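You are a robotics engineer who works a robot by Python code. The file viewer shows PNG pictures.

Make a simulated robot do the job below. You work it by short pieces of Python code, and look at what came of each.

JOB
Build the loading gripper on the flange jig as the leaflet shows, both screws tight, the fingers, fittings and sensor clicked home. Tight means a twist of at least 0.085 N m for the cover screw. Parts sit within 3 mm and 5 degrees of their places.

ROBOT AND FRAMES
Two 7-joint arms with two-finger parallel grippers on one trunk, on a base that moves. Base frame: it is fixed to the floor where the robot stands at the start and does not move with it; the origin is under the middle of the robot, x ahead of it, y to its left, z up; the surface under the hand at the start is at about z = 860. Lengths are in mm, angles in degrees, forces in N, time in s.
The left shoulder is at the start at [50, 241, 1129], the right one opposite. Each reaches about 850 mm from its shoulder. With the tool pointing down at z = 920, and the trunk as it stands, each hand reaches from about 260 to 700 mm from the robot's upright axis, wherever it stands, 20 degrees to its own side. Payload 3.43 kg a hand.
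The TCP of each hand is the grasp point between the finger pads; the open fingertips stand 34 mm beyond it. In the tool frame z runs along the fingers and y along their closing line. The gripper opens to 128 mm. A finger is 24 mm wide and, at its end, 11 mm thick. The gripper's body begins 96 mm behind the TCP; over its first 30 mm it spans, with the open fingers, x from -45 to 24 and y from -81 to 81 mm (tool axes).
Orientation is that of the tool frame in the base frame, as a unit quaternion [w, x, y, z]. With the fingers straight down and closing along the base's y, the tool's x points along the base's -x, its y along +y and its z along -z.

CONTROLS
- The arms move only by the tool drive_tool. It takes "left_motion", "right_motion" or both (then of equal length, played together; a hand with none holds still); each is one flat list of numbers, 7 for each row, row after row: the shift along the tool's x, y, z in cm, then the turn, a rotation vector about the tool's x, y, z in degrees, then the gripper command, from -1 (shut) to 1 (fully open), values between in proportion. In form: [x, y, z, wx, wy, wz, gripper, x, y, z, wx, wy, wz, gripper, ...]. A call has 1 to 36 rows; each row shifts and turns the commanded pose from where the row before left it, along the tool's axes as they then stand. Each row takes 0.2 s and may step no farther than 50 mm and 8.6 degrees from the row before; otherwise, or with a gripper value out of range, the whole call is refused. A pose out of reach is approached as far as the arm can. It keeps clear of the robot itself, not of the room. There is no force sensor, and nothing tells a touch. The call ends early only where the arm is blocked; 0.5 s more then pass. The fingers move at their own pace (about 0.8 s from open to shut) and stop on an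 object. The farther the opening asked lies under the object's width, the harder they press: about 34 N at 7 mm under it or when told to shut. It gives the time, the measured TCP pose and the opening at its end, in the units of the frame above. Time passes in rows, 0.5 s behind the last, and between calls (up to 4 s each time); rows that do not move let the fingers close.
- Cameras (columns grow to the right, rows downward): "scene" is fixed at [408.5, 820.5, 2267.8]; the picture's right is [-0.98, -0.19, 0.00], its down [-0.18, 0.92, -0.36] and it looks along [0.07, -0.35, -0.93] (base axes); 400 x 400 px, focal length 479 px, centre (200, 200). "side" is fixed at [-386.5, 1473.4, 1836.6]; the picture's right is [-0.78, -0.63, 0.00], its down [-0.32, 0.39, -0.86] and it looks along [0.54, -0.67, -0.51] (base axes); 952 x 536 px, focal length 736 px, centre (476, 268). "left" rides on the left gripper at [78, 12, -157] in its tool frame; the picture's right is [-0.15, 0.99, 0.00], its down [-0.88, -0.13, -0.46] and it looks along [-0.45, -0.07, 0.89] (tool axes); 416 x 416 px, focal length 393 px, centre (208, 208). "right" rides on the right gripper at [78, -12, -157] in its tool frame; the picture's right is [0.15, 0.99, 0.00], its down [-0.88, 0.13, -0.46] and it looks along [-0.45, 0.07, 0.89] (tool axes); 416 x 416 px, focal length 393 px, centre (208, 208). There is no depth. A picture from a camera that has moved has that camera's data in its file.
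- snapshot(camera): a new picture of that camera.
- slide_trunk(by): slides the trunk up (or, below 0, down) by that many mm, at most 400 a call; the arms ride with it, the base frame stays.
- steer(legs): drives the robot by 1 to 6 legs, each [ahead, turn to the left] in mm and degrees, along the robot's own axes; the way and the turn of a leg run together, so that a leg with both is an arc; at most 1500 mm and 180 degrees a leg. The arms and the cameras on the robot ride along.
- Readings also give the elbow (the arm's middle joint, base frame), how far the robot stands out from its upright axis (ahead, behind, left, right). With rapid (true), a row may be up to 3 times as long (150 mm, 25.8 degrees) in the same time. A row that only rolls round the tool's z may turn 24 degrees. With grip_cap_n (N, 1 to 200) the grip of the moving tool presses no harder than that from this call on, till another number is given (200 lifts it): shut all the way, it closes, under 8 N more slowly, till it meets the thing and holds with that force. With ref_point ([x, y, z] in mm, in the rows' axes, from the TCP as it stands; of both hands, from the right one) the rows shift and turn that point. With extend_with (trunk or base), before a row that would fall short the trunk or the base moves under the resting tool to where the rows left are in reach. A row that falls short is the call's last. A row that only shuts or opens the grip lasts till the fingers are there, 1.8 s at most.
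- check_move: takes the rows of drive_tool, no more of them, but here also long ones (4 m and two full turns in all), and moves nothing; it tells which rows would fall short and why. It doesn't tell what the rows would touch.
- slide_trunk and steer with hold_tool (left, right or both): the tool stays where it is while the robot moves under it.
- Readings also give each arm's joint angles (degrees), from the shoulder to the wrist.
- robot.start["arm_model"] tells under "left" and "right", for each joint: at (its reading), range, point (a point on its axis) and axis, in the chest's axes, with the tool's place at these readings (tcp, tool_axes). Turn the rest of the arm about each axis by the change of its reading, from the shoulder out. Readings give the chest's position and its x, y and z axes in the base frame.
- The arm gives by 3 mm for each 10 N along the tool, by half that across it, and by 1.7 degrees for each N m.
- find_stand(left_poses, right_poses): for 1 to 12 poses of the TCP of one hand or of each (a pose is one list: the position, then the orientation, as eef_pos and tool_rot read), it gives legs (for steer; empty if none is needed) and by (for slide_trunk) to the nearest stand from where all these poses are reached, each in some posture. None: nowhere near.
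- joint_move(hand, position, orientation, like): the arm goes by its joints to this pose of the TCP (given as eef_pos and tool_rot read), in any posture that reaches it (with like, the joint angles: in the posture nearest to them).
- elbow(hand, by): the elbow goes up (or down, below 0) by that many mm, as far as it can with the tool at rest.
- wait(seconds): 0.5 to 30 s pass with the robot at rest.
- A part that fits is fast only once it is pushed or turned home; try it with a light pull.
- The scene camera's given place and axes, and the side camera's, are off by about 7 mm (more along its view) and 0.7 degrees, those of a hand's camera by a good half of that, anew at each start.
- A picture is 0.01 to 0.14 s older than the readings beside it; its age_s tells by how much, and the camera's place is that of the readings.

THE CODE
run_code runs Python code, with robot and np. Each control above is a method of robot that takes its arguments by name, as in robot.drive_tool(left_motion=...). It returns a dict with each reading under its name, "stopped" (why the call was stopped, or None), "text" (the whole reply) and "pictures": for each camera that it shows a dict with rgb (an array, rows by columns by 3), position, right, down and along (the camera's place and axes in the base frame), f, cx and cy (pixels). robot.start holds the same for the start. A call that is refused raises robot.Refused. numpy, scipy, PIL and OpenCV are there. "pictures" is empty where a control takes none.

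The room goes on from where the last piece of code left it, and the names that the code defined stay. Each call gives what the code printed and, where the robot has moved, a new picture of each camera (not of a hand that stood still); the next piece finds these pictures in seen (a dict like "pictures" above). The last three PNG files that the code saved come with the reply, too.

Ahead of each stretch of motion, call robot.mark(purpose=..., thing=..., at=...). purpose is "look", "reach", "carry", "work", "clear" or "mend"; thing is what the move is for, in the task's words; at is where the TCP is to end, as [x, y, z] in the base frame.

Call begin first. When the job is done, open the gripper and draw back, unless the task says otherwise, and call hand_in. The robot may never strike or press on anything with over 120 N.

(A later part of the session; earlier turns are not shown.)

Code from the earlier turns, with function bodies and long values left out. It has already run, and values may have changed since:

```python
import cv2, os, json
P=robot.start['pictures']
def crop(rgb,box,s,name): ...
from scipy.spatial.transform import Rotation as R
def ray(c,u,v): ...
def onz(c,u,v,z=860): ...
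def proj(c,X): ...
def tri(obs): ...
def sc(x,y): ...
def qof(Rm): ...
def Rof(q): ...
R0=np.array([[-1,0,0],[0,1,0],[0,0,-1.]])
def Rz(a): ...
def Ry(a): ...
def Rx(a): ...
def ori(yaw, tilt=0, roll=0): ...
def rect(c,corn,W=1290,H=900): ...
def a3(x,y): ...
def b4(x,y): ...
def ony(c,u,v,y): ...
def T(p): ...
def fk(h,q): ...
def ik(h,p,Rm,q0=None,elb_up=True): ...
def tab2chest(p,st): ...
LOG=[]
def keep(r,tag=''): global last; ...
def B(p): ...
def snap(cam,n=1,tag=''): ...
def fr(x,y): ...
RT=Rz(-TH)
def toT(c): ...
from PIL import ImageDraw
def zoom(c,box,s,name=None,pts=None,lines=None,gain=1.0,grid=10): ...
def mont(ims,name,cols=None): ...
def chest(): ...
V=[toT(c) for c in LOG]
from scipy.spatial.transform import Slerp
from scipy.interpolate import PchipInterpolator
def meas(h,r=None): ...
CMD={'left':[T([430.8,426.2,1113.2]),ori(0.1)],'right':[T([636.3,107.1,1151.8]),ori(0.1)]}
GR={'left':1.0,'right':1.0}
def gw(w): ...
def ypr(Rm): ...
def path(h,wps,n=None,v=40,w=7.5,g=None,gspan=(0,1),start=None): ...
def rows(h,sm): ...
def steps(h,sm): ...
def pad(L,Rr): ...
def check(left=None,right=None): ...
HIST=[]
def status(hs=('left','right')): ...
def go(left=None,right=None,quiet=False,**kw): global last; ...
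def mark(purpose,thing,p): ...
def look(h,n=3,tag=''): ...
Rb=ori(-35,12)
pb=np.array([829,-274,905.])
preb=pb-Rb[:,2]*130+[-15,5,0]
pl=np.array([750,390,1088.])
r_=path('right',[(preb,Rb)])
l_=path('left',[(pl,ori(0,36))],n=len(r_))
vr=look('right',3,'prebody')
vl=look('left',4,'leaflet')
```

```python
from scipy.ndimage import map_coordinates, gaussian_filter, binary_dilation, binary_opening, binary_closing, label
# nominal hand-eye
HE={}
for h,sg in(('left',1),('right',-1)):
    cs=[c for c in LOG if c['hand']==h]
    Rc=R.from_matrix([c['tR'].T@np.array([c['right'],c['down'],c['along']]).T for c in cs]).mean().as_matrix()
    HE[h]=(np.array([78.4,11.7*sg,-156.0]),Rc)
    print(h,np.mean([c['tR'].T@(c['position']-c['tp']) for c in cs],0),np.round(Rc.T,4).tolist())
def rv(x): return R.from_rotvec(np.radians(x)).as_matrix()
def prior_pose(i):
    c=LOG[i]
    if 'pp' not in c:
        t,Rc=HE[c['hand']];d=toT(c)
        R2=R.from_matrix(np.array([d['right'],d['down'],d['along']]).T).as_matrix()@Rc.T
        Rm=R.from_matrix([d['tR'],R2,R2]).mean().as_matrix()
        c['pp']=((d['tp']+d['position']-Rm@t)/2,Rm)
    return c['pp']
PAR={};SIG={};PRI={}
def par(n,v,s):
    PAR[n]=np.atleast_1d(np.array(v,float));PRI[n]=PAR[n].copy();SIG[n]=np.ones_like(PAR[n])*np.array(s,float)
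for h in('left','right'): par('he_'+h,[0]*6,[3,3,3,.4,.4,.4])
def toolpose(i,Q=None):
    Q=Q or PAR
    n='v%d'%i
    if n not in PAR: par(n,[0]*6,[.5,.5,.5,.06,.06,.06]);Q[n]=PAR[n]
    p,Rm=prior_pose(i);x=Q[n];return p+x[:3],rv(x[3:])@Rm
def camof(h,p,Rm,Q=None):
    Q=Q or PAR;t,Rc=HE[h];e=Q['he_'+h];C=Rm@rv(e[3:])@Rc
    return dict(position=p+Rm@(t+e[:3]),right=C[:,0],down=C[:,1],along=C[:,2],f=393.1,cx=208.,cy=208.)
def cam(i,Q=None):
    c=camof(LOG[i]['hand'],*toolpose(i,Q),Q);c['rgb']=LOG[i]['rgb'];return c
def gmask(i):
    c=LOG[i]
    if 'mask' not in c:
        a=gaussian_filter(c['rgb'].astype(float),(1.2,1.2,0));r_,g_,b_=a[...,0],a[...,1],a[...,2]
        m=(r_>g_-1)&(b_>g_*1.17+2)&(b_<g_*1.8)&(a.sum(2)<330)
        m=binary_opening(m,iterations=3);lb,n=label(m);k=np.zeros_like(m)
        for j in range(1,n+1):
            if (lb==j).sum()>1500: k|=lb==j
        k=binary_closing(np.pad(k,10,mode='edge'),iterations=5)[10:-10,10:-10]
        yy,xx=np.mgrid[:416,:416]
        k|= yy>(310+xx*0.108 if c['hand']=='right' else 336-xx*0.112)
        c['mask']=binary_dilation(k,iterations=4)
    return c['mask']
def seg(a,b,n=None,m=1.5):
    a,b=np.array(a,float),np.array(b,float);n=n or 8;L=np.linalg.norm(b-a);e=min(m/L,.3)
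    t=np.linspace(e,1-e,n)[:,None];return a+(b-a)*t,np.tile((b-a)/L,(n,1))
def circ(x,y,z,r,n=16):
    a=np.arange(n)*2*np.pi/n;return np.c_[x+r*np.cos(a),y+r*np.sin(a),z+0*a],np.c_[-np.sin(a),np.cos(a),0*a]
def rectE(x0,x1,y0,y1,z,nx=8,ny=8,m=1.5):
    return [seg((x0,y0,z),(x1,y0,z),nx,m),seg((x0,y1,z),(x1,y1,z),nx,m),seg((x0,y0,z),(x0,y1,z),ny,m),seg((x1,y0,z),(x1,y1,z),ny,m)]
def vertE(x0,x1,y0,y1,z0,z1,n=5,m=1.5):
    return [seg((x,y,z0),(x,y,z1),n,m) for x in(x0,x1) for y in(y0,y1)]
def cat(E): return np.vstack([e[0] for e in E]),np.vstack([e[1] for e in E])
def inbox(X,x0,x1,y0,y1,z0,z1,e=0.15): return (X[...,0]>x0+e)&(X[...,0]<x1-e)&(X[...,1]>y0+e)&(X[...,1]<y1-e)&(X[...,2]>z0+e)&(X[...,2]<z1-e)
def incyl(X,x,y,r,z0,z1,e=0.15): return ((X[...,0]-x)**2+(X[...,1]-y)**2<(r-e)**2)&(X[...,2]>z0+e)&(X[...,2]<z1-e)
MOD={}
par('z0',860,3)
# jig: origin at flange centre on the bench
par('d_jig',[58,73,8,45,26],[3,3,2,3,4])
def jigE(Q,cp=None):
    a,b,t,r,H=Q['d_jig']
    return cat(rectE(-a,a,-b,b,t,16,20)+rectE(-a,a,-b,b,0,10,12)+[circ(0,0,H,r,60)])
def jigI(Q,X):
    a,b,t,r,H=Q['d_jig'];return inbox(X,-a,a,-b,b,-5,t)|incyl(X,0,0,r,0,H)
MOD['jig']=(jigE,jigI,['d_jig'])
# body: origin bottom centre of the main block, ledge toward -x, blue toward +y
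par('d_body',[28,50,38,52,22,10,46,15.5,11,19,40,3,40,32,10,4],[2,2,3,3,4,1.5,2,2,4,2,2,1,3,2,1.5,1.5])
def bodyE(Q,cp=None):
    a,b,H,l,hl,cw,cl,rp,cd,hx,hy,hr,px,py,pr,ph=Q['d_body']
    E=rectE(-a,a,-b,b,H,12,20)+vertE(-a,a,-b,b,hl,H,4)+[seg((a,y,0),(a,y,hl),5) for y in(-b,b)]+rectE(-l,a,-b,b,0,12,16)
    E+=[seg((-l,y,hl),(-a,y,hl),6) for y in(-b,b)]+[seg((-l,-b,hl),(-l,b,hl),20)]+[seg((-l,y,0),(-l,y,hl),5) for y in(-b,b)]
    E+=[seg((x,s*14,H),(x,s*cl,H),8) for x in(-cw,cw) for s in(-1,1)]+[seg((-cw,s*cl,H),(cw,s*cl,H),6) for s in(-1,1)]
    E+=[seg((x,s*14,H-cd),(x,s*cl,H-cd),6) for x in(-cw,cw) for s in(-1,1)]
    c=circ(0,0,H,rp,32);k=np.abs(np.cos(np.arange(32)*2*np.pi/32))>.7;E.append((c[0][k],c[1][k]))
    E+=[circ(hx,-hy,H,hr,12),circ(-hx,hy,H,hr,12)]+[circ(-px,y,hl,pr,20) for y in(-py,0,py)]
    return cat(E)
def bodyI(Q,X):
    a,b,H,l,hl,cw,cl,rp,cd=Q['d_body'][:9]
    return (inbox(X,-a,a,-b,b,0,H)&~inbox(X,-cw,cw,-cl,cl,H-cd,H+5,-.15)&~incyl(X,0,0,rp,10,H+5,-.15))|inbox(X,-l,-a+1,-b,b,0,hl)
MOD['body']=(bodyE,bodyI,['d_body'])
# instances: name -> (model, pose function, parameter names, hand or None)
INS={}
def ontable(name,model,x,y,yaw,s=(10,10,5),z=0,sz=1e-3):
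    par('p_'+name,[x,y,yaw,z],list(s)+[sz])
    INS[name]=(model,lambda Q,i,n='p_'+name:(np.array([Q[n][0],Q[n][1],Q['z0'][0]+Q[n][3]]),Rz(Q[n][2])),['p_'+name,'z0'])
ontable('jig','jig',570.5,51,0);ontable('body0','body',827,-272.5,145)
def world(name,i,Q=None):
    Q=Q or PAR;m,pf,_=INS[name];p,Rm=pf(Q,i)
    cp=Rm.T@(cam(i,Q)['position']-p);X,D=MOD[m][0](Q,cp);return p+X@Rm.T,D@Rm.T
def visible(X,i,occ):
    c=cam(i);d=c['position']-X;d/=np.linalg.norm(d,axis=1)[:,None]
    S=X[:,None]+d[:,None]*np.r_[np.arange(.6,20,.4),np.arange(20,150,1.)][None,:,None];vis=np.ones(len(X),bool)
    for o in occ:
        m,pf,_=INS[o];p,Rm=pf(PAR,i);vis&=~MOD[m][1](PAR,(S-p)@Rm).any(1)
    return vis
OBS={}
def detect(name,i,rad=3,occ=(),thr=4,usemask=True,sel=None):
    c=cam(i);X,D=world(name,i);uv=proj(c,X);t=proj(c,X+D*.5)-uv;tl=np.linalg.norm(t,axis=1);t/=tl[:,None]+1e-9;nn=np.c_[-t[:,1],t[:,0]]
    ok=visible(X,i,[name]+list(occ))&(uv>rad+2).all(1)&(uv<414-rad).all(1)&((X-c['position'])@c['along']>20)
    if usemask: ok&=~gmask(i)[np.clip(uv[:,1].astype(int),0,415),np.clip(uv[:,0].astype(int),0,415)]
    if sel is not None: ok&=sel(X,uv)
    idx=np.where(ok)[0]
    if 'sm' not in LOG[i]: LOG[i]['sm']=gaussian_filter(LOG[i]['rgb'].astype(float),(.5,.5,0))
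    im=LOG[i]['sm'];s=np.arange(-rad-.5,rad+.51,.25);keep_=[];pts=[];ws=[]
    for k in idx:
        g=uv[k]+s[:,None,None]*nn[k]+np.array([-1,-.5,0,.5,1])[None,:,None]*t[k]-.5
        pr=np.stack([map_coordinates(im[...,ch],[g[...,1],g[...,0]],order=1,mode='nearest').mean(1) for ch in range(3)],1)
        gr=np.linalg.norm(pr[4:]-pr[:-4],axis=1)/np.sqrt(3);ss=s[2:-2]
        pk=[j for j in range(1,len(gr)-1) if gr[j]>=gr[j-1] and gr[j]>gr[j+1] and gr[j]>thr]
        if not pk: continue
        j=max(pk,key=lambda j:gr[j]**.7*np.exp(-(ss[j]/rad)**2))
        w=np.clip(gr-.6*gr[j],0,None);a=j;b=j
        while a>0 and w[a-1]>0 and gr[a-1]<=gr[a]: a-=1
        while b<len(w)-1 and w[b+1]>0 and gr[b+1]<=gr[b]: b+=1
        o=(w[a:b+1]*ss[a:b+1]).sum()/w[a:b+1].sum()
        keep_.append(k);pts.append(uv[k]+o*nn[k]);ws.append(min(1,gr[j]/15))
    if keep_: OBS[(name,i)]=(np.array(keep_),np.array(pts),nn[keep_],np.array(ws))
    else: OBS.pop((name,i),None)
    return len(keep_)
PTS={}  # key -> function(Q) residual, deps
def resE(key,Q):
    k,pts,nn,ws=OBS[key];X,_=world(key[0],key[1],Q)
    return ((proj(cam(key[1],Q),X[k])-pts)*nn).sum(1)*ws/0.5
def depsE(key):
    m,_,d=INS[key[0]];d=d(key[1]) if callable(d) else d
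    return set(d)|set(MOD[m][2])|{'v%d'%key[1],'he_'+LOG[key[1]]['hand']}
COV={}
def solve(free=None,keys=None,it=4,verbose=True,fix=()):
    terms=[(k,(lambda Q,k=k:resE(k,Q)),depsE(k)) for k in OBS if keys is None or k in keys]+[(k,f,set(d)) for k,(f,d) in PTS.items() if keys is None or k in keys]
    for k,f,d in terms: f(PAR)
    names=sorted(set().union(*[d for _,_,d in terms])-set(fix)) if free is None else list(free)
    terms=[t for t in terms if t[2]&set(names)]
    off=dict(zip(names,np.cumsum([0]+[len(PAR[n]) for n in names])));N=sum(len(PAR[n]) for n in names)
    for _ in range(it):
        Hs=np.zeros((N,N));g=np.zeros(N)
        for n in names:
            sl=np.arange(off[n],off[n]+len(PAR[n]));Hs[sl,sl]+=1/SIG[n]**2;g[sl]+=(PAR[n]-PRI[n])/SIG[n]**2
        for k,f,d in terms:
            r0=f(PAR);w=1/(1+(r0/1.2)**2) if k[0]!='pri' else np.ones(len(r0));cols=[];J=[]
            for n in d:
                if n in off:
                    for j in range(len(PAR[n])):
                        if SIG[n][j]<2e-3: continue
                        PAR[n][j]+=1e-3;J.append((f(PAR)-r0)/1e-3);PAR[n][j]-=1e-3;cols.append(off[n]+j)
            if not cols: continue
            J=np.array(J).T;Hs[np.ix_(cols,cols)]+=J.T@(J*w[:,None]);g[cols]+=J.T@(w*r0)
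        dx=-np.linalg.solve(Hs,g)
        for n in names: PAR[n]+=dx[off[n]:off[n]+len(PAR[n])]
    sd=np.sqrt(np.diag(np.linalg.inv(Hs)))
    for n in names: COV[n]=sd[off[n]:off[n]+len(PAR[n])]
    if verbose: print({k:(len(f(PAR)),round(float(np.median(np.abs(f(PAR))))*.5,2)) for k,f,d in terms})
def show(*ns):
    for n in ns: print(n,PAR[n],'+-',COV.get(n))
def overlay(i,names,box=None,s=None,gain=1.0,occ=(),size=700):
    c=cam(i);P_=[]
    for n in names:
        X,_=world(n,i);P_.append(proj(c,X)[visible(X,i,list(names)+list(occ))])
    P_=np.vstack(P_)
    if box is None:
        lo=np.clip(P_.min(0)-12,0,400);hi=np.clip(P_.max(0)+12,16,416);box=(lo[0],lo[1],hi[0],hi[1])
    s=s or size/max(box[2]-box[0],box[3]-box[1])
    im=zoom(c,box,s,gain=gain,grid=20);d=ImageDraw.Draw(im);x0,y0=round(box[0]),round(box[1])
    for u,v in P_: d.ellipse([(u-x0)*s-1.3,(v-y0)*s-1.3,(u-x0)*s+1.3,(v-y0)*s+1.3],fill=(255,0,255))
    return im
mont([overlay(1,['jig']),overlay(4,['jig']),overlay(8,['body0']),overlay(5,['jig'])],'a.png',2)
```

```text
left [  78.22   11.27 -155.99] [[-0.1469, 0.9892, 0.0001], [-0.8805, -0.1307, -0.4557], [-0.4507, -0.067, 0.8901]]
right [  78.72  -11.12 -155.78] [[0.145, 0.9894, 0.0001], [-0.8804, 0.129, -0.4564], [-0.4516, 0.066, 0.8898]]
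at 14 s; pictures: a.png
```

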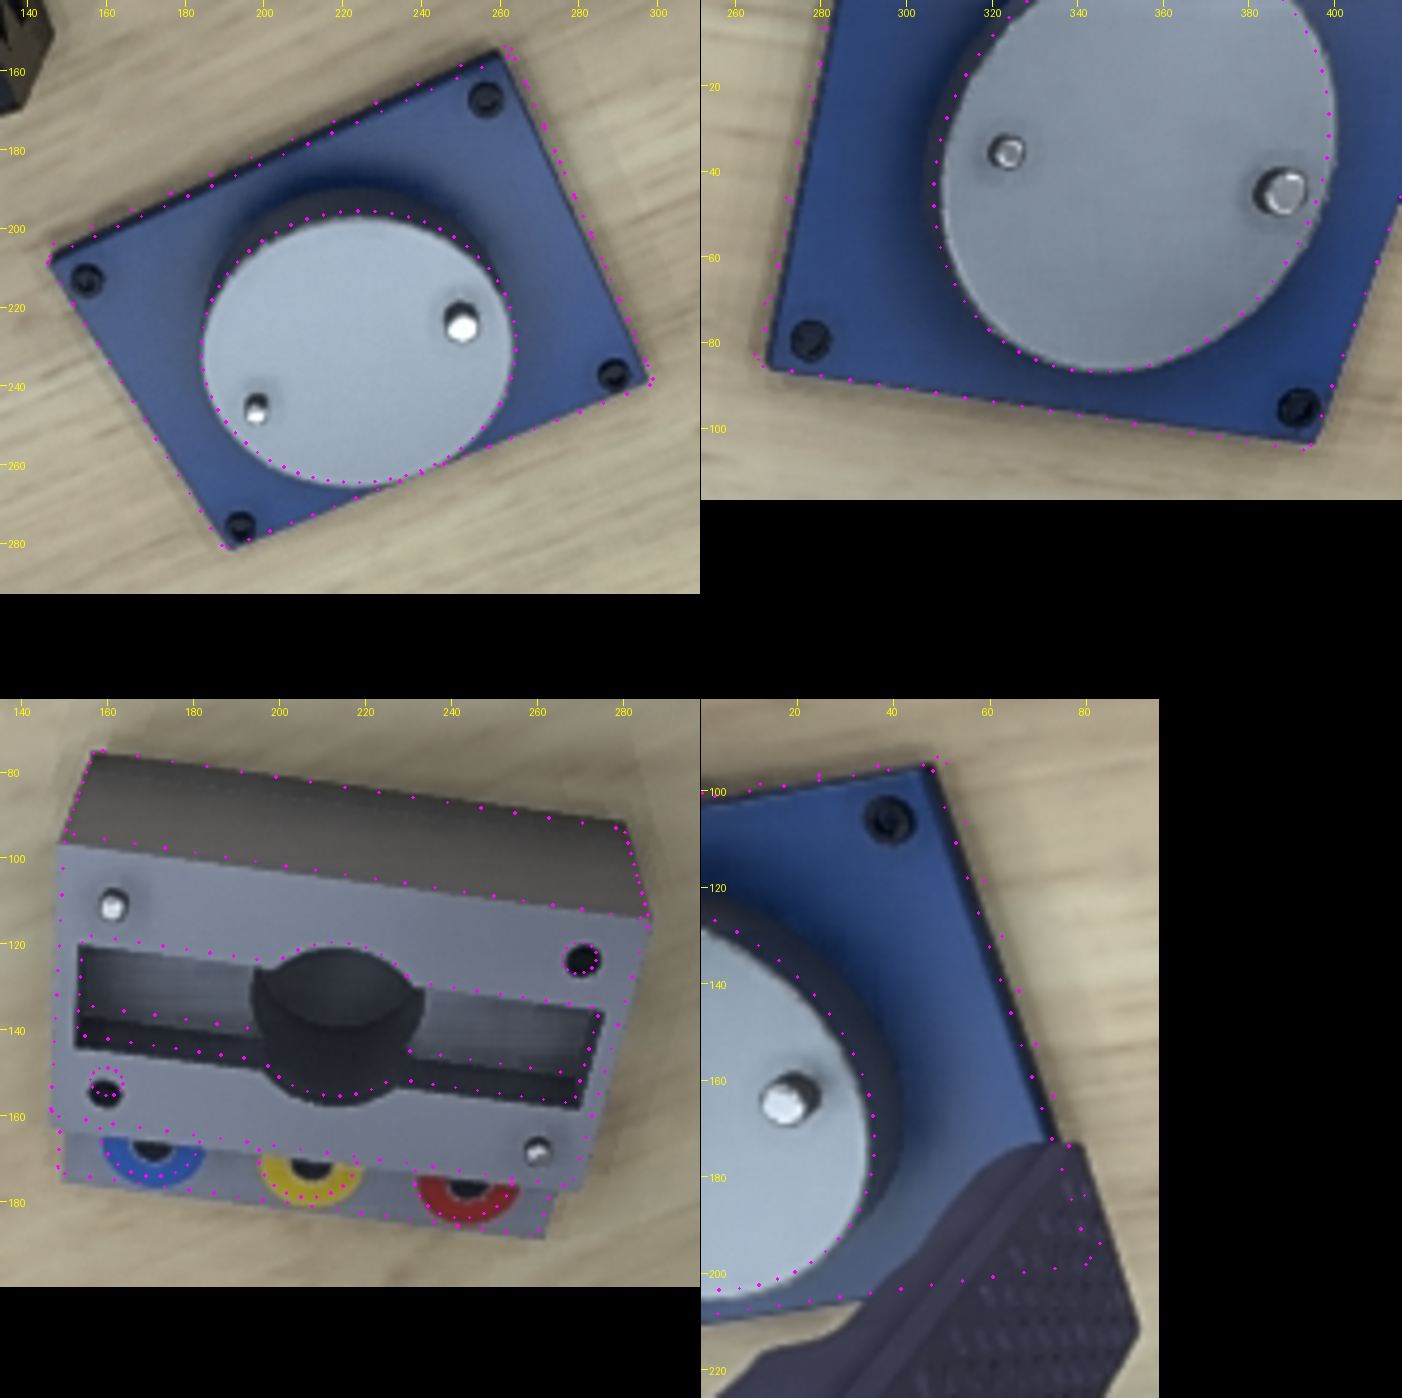

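```python
from scipy.ndimage import binary_erosion
def wood(i):
    c=LOG[i]
    if 'wood' not in c:
        a=gaussian_filter(c['rgb'].astype(float),(.8,.8,0));r_,g_,b_=a[...,0],a[...,1],a[...,2]
        m=(r_>b_*1.10)&(r_<b_*1.6)&(r_>g_*.96)&(r_>85)&~gmask(i)
        c['wood']=binary_erosion(binary_closing(m,iterations=1),iterations=5)
        c['lg']=np.log(c['rgb'].astype(float).mean(2)+5)
    return c['wood']
GX,GY=np.meshgrid(np.arange(380,1000,1.),np.arange(-450,720,1.),indexing='ij')
def ortho(i):
    c=cam(i);X=np.stack([GX,GY,GX*0+PAR['z0'][0]],-1);uv=proj(c,X).astype(np.float32)-.5;dz=(X-c['position'])@c['along']
    m=cv2.remap(wood(i).astype(np.uint8),uv[...,0],uv[...,1],cv2.INTER_NEAREST,borderValue=0)>0
    m&=(dz>50)&(dz<650)
    g=cv2.remap(LOG[i]['lg'].astype(np.float32),uv[...,0],uv[...,1],cv2.INTER_CUBIC)
    mf=m.astype(np.float32);bl=lambda a,s:cv2.GaussianBlur(a,(0,0),s)
    hp=(bl(g*mf,1.0)/(bl(mf,1.0)+1e-6)-bl(g*mf,4)/(bl(mf,4)+1e-6))*mf
    return hp,m
def onzv(c,uv,z):
    d=c['along']+np.outer((uv[:,0]-c['cx'])/c['f'],c['right'])+np.outer((uv[:,1]-c['cy'])/c['f'],c['down'])
    return c['position']+d*((z-c['position'][2])/d[:,2])[:,None]
def woodmatch(i,j,O,hw=18,sr=5,maxn=50):
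    (a,ma),(b,mb)=O[i],O[j];m=ma&mb
    if m.sum()<2000: return 0
    me=cv2.erode(m.astype(np.uint8),np.ones((2*hw+2*sr+1,)*2,np.uint8),borderValue=0)>0
    cand=[(x,y) for x,y in np.argwhere(me[::22,::22])*22];out=[]
    for x,y in cand:
        tp=a[x-hw:x+hw+1,y-hw:y+hw+1];cc=cv2.matchTemplate(b[x-hw-sr:x+hw+sr+1,y-hw-sr:y+hw+sr+1],tp,cv2.TM_CCOEFF_NORMED)
        p,q=np.unravel_index(cc.argmax(),cc.shape)
        if cc.max()<.75 or min(p,q)==0 or max(p,q)==2*sr: continue
        n=cc[p-1:p+2,q-1:q+2];Hh=-np.array([[n[2,1]+n[0,1]-2*n[1,1],(n[2,2]+n[0,0]-n[0,2]-n[2,0])/4],[0,n[1,2]+n[1,0]-2*n[1,1]]]);Hh[1,0]=Hh[0,1]
        ev,U=np.linalg.eigh(Hh)
        if ev[0]<=1e-3: continue
        d=np.linalg.solve(Hh,[(n[2,1]-n[0,1])/2,(n[1,2]-n[1,0])/2])
        if np.abs(d).max()>1.2: continue
        sg=np.sqrt((1.01-cc.max())/ev/20+.2**2)
        out.append((cc.max(),[GX[x,y],GY[x,y]],[GX[x,y]+p-sr+d[0],GY[x,y]+q-sr+d[1]],(U/sg).T))
    out=sorted(out,key=lambda o:-o[0])[:maxn]
    if len(out)<3: PTS.pop(('w',i,j),None);return 0
    z=PAR['z0'][0];ui=proj(cam(i),np.array([o[1]+[z] for o in out]));uj=proj(cam(j),np.array([o[2]+[z] for o in out]));W=np.array([o[3] for o in out])
    PTS[('w',i,j)]=(lambda Q:np.einsum('nij,nj->ni',W,(onzv(cam(i,Q),ui,Q['z0'][0])-onzv(cam(j,Q),uj,Q['z0'][0]))[:,:2]).ravel(),['z0','v%d'%i,'v%d'%j,'he_'+LOG[i]['hand'],'he_'+LOG[j]['hand']])
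    return len(out)
WV=[0,1,2,3,4,5,8]
def woodall(new,old=()):
    O={i:ortho(i) for i in set(new)|set(old)};done=set()
    for i in new:
        for j in O:
            if i!=j and (min(i,j),max(i,j)) not in done:
                done.add((min(i,j),max(i,j)));woodmatch(min(i,j),max(i,j),O)
# views 4/6 and 5/7 are the same rests: fuse their readings
for a,b in((4,6),(5,7)):
    pa,pb_=prior_pose(a),prior_pose(b);LOG[a]['pp']=((pa[0]+pb_[0])/2,R.from_matrix([pa[1],pb_[1]]).mean().as_matrix())
for rad in (3,2,1.5):
    for i in (1,2,4,5): detect('jig',i,rad)
    detect('body0',8,rad);detect('body0',4,rad)
    woodall(WV);solve(verbose=rad==1.5)
show('he_left','he_right','z0','d_jig','p_jig','d_body','p_body0',*['v%d'%i for i in WV])
mont([overlay(1,['jig']),overlay(4,['jig']),overlay(8,['body0']),overlay(4,['body0'])],'a.png',2)
```

```text
{('jig', 1): (154, 0.11), ('jig', 2): (46, 0.09), ('jig', 4): (90, 0.14), ('jig', 5): (57, 0.36), ('body0', 8): (256, 0.09), ('body0', 4): (94, 0.1), ('w', 0, 4): (18, 0.07), ('w', 1, 2): (20, 0.08), ('w', 1, 3): (6, 0.09), ('w', 1, 4): (18, 0.06), ('w', 1, 5): (24, 0.09), ('w', 2, 4): (46, 0.05), ('w', 2, 5): (44, 0.09), ('w', 3, 5): (62, 0.06), ('w', 4, 8): (14, 0.11)}
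he_left [ 0.12 -0.09 -1.04 -0.27  0.3  -0.11] +- [0.99 0.9  1.71 0.07 0.08 0.1 ]
he_right [ 2.89  2.56  2.54  0.17 -0.36 -0.07] +- [0.98 1.04 1.69 0.07 0.09 0.09]
z0 [859.73] +- [1.84]
d_jig [57.66 71.88  9.   44.26 28.75] +- [0.12 0.14 0.21 0.09 0.2 ]
p_jig [569.63  52.64   1.05   0.  ] +- [0.84 0.89 0.11 0.  ]
d_body [28.14 49.97 41.22 53.15 22.85 10.24 46.04 15.89 11.6  19.04 40.08  2.87 41.35 31.97 10.21  4.  ] +- [0.13 0.17 0.28 0.68 0.88 0.08 0.18 0.11 0.26 0.14 0.17 0.08 0.67 0.19 0.16 1.5 ]
p_body0 [ 826.56 -269.99  146.18    0.  ] +- [1.27 1.25 0.12 0.  ]
v0 [ 0.14  0.15  0.09  0.01 -0.01  0.  ] +- [0.45 0.44 0.47 0.06 0.05 0.05]
v1 [ 0.17 -0.4   0.32 -0.01  0.01 -0.01] +- [0.42 0.42 0.4  0.05 0.05 0.04]
v2 [ 0.03 -0.67 -0.06 -0.02 -0.01 -0.04] +- [0.41 0.41 0.38 0.05 0.05 0.04]
v3 [ 0.48  0.3   0.28  0.   -0.03  0.02] +- [0.41 0.42 0.4  0.05 0.05 0.04]
v4 [-0.16  0.53  0.04  0.04 -0.07 -0.02] +- [0.34 0.34 0.35 0.05 0.05 0.04]
v5 [-0.83  0.24 -0.57  0.03  0.03  0.  ] +- [0.34 0.35 0.33 0.05 0.05 0.04]
v8 [ 0.2  -0.14 -0.09 -0.    0.09  0.04] +- [0.47 0.47 0.43 0.05 0.05 0.05]
at 14 s; pictures: a.png
```

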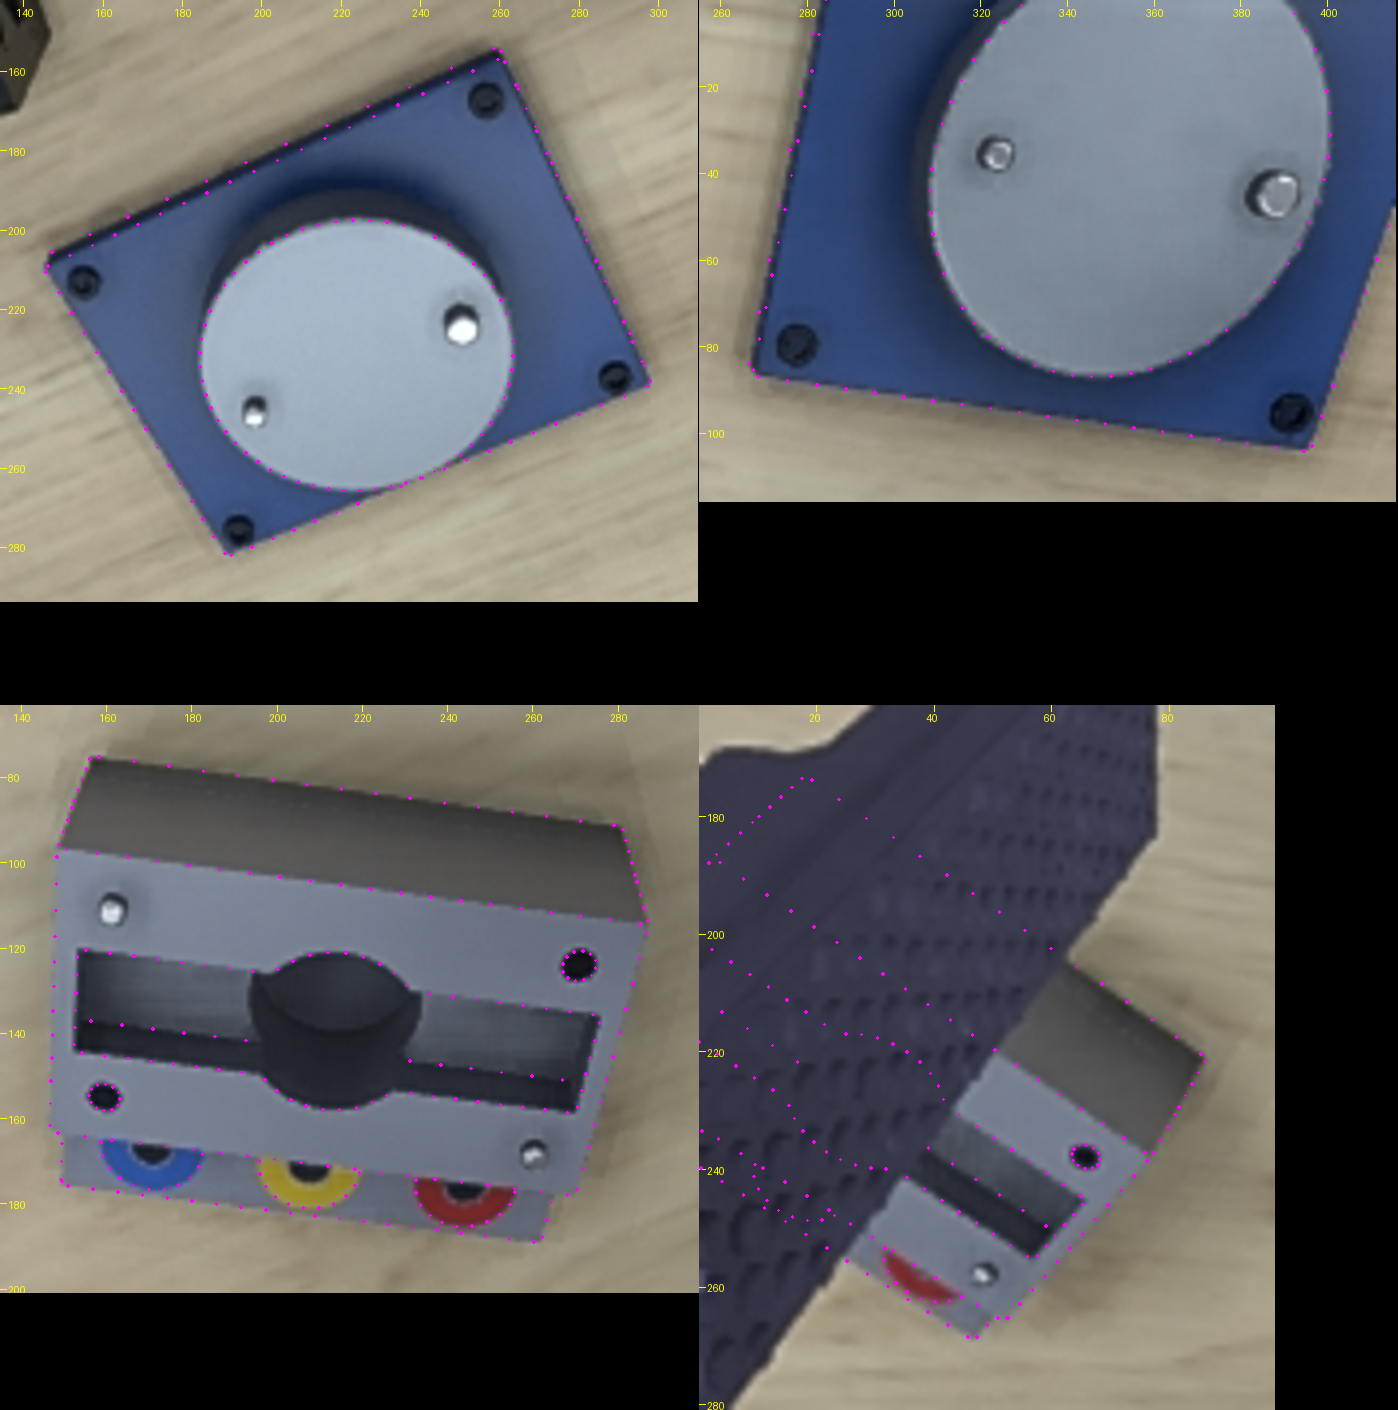

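```python
c9=cam(9)
mont([zoom(c9,(315,40,375,100),11,gain=1.3),zoom(cam(8),(350,145,410,205),11,gain=1.3),zoom(c9,(160,70,230,125),9,gain=1.6),zoom(c9,(60,0,260,70),3.3,gain=1.3).rotate(180)],'a.png',2)
print(onz(c9,344,67,868),onz(c9,347,80,890))
c8=cam(8)
print(onz(c8,378,176,870))
# pocket depth
for z in (870,873,876,879): print(z,onz(c8,213,139.3,z),np.linalg.norm(onz(c8,213,139.3,z)[:2]-PAR['p_body0'][:2]))
print('leaflet edge',[tri([(c9,u,v),(toT(P['side']),a,b)]) for u,v,a,b in []])
```

```text
[900.56 533.69 868.  ] [896.04 530.4  890.  ]
[ 938.29 -162.11  870.  ]
870 [ 841.11 -278.33  870.  ] 16.772741949067786
873 [ 839.63 -277.51  873.  ] 15.07747351615706
876 [ 838.14 -276.69  876.  ] 13.382276987329412
879 [ 836.65 -275.88  879.  ] 11.687183651144768
leaflet edge []
at 14 s; pictures: a.png
```

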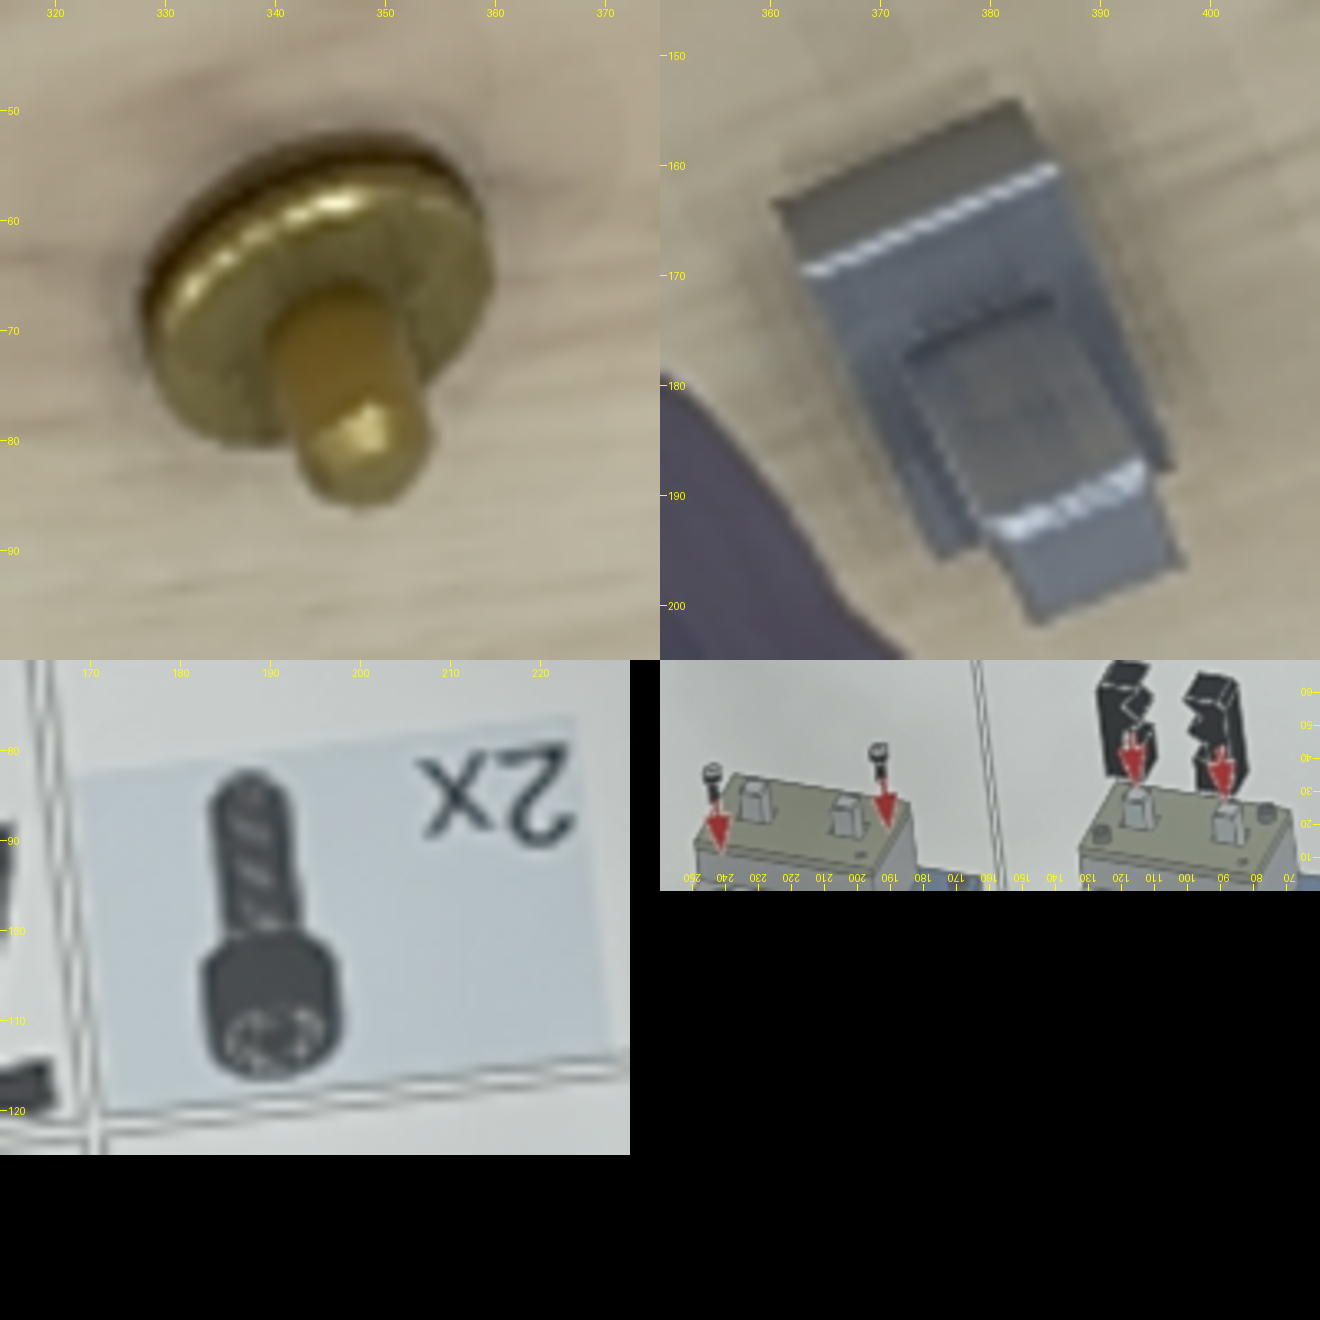

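```python
Rb=ori(PAR['p_body0'][2]-180,12);pb=np.r_[PAR['p_body0'][:2],905.]+Rz(-33.8)@[0.5,0,0]
r_=path('right',[(pb-Rb[:,2]*55,Rb),(pb,Rb)],v=30)
check(None,r_)
mark('reach','gripper body',pb)
go(None,r_)
look('right',3,'atbody')
i=len(LOG)-1
for rad in (4,2,1.5):
    detect('body0',i,rad);solve(verbose=False)
show('he_right','z0','p_body0','d_body','v%d'%i)
overlay(i,['body0'],(0,60,416,360),2.5).save('a.png')
p,Rm=toolpose(i);print(Rm.T@(np.r_[PAR['p_body0'][:2],PAR['z0'][0]]-p))
```

```text
right (7, np.float64(24.3), np.float64(0.4))
every row is in reach
t 15.5 chest [ 152.67   61.55 1130.1 ]
right pos [ 827.52 -270.67  904.7 ] ypr [-33.77  11.95   0.02] err [ 0.55 -0.41 -0.3 ] rerr [0.05 0.03 0.06] w 128.0 q [95.9, 25.3, -105.7, 39.9, -85.4, 77.7, -131.5] elb [ 491.86 -294.26 1152.8 ]
view 10 right atbody
he_right [ 2.47  2.24  2.23  0.13 -0.28 -0.09] +- [0.84 0.98 1.68 0.06 0.07 0.08]
z0 [860.23] +- [1.77]
p_body0 [ 826.13 -269.73  146.32    0.  ] +- [1.   1.11 0.1  0.  ]
d_body [28.04 49.96 41.41 53.97 21.49 10.23 46.02 15.87 11.69 18.99 40.03  3.02 42.2  32.06 10.28  4.  ] +- [0.09 0.14 0.2  0.34 0.35 0.05 0.14 0.07 0.15 0.09 0.13 0.04 0.37 0.15 0.15 1.5 ]
v10 [-0.15 -0.26 -0.31  0.03 -0.01 -0.06] +- [0.37 0.36 0.35 0.05 0.05 0.05]
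[10.73  0.2  43.22]
at 15 s; pictures: scene, right, side, a.png
```

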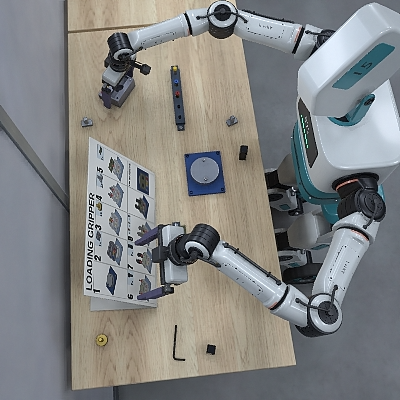

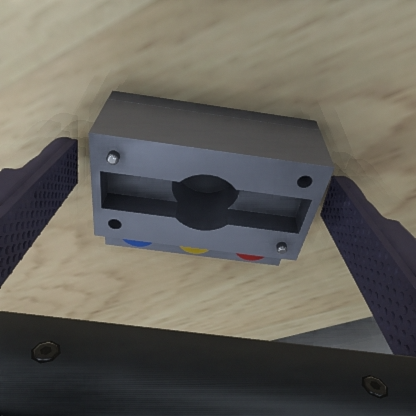

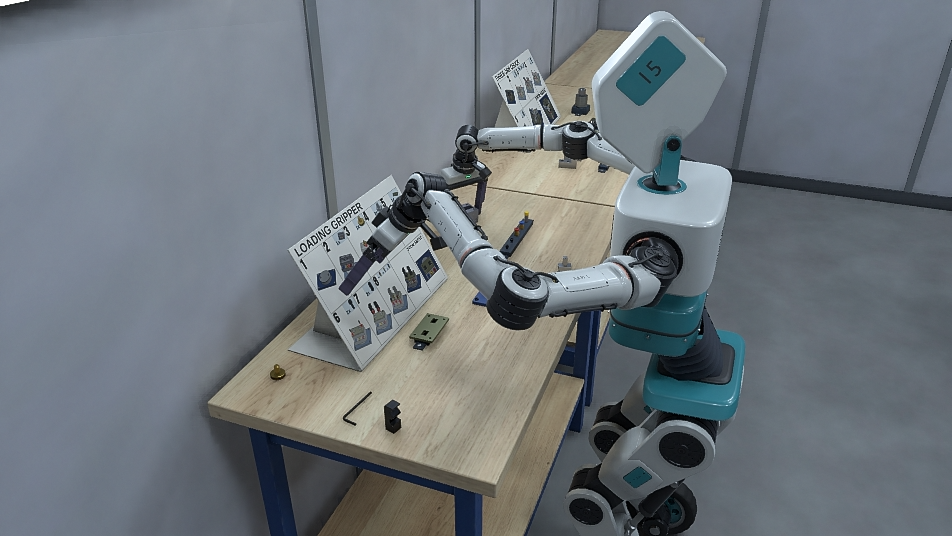

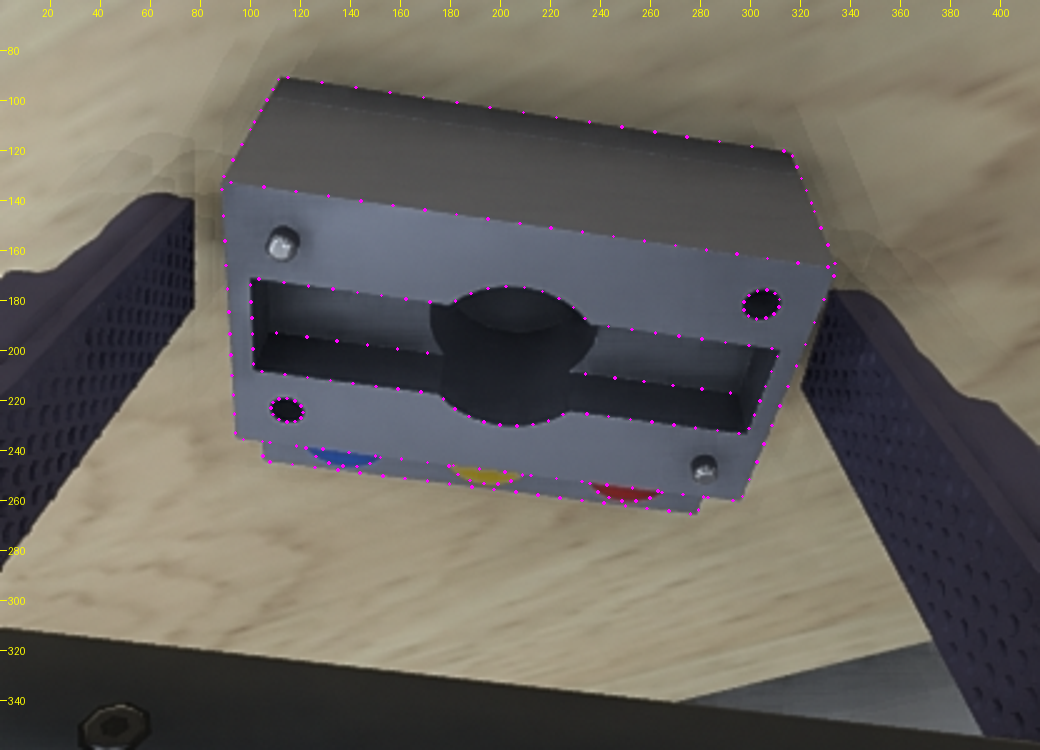

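```python
def hold(h,g,n=1): return [(CMD[h][0],CMD[h][1],g)]*n
def inhand(name,model,h,i,p,Rm,s=(3,3,3,3,3,3)):
    tp,tR=toolpose(i);t0=tR.T@(p-tp);R0_=tR.T@Rm;n='h_'+name;par(n,[0]*6,s)
    def rel(Q=None):
        Q=Q or PAR;return t0+Q[n][:3],rv(Q[n][3:])@R0_
    def pf(Q,j):
        a,b=toolpose(j,Q);t,r=rel(Q);return a+b@t,b@r
    INS[name]=(model,pf,[n]);REL[name]=rel
REL={}
mark('reach','gripper body',pb)
go(None,hold('right',-1,2))
look('right',3,'gripbody');i=len(LOG)-1
inhand('bodyH','body','right',i,*INS['body0'][1](PAR,i))
for rad in (5,2,1.5):
    detect('bodyH',i,rad);solve(['h_bodyH'],verbose=False)
show('h_bodyH');print(REL['bodyH']()[0])
overlay(i,['bodyH'],(0,60,416,360),2.5).save('a.png')
```

```text
t 16.6 chest [ 152.57   61.58 1130.1 ]
right pos [ 827.42 -270.33  904.7 ] ypr [-33.65  11.84  -0.01] err [ 0.44 -0.06 -0.3 ] rerr [0.08 0.14 0.17] w 99.6 q [95.9, 25.3, -105.7, 40.0, -85.3, 77.7, -131.6] elb [ 491.86 -294.26 1152.8 ]
view 11 right gripbody
h_bodyH [-0.16 -0.49  0.09  0.01 -0.06 -0.05] +- [0.06 0.05 0.09 0.11 0.05 0.06]
[10.96 -0.05 43.4 ]
at 17 s; pictures: scene, right, side, a.png
```

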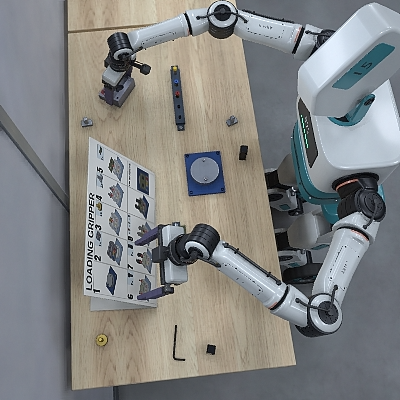

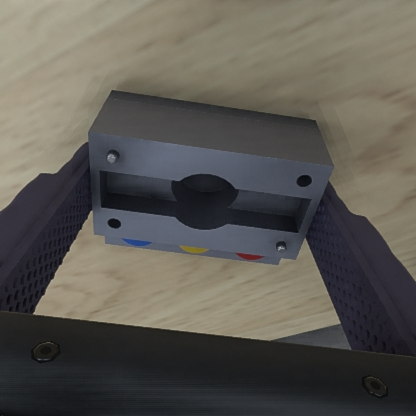

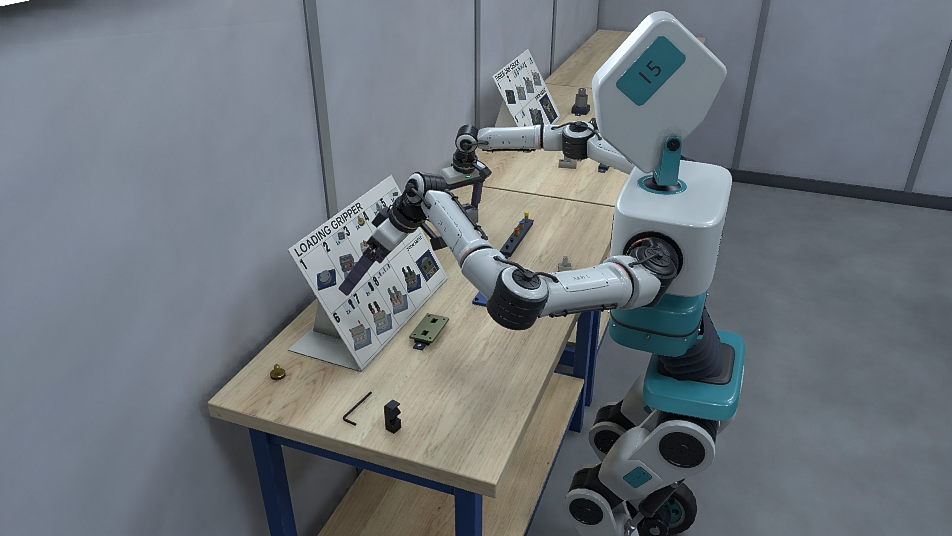

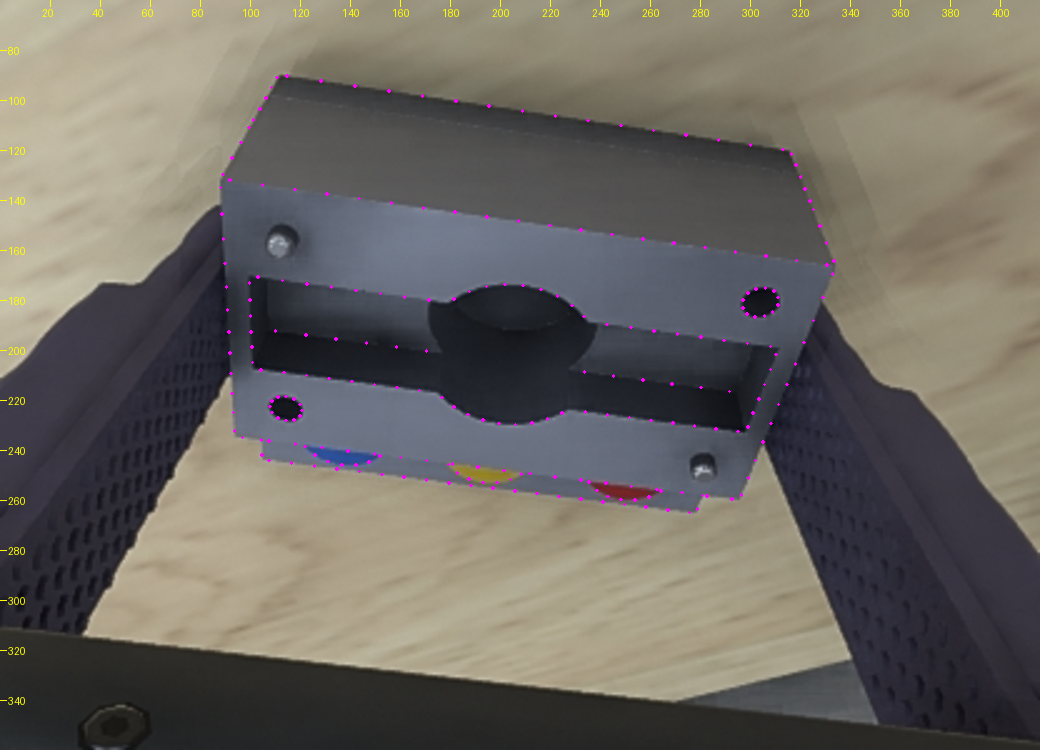

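```python
def toolfor(name,p,Rm):
    t,r=REL[name]();tR=Rm@r.T;return np.asarray(p,float)-tR@t,tR
jp=np.r_[PAR['p_jig'][:2],PAR['z0'][0]+PAR['d_jig'][4]];jR=Rz(PAR['p_jig'][2])
ph,Rh=toolfor('bodyH',jp+[0,0,22],jR);print(ph,ypr(Rh))
y0=ypr(CMD['right'][1])[0]
wps=[(pb+[-3,2,45],ori(y0-2,12)),(np.array([770,-200,990]),ori(y0-40,12)),(np.array([660,-55,995]),ori(y0-100,12)),(ph+[5,-6,28],Rz(3)@Rh),(ph,Rh)]
r_=path('right',wps,v=30,w=7.6)
AX=np.array([152.5,61.7,0])
pre_pin=np.array([835,573,1010.]);pre0=AX+Rz(25)@(pre_pin-AX);print(pre0)
l_=path('left',[(np.array([690,520,1075]),ori(0,35)),(pre0,ori(-5,32))],n=len(r_),g=gw(50))
check(l_,r_)
```

```text
[567.6   52.45 955.69] [-179.     11.78   -0.02]
[ 554.97  813.53 1010.  ]
left (24, np.float64(21.2), np.float64(0.4))
right (24, np.float64(26.5), np.float64(7.1))
every row is in reach
at 17 s; pictures: scene, side
```

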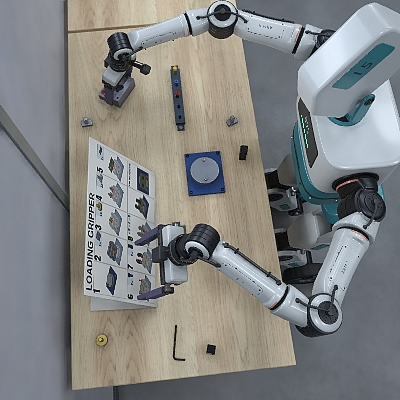

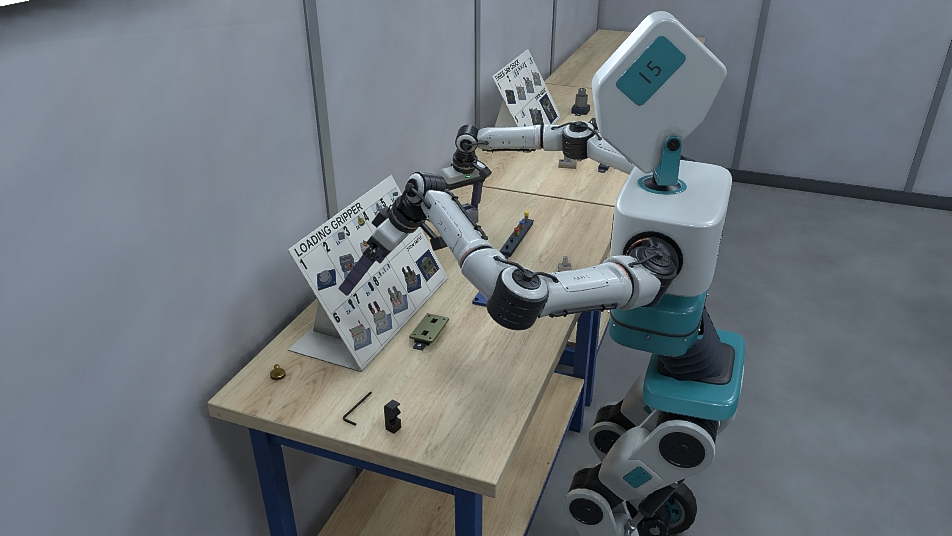

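```python
mark('carry','gripper body',ph)
go(l_,r_)
look('right',3,'hoverbody');i=len(LOG)-1;look('left',3,'wait')
inhand('bodyH2','body','right',i,*INS['bodyH'][1](PAR,i))
for rad in (5,2,1.5):
    detect('bodyH2',i,rad);solve(['h_bodyH2'],verbose=False)
show('h_bodyH2')
overlay(i,['bodyH2','jig'],(0,0,416,340),3).save('a.png')
```

```text
t 21.9 chest [ 153.24   61.38 1128.2 ]
left pos [ 553.08  814.07 1010.2 ] ypr [-4.61 31.96 -0.33] err [-1.89  0.53  0.2 ] rerr [-0.27  0.07  0.22] w 50.1 q [101.1, 88.5, -81.1, 47.4, 99.8, -82.9, -46.2] elb [ 231.16  614.15 1137.2 ]
right pos [568.02  53.36 956.  ] ypr [-178.97   11.62    0.01] err [0.43 0.91 0.31] rerr [-0.03 -0.16  0.04] w 0.1 q [111.9, 10.1, -108.3, 84.8, -55.9, 83.3, 66.1] elb [ 491.   -214.63 1240.6 ]
view 12 right hoverbody
view 13 left wait
h_bodyH2 [-1.21  0.21  1.88 -1.4  -1.11 -0.65] +- [0.25 0.34 0.34 0.63 0.31 0.32]
at 22 s; pictures: scene, right, left, side, a.png
```

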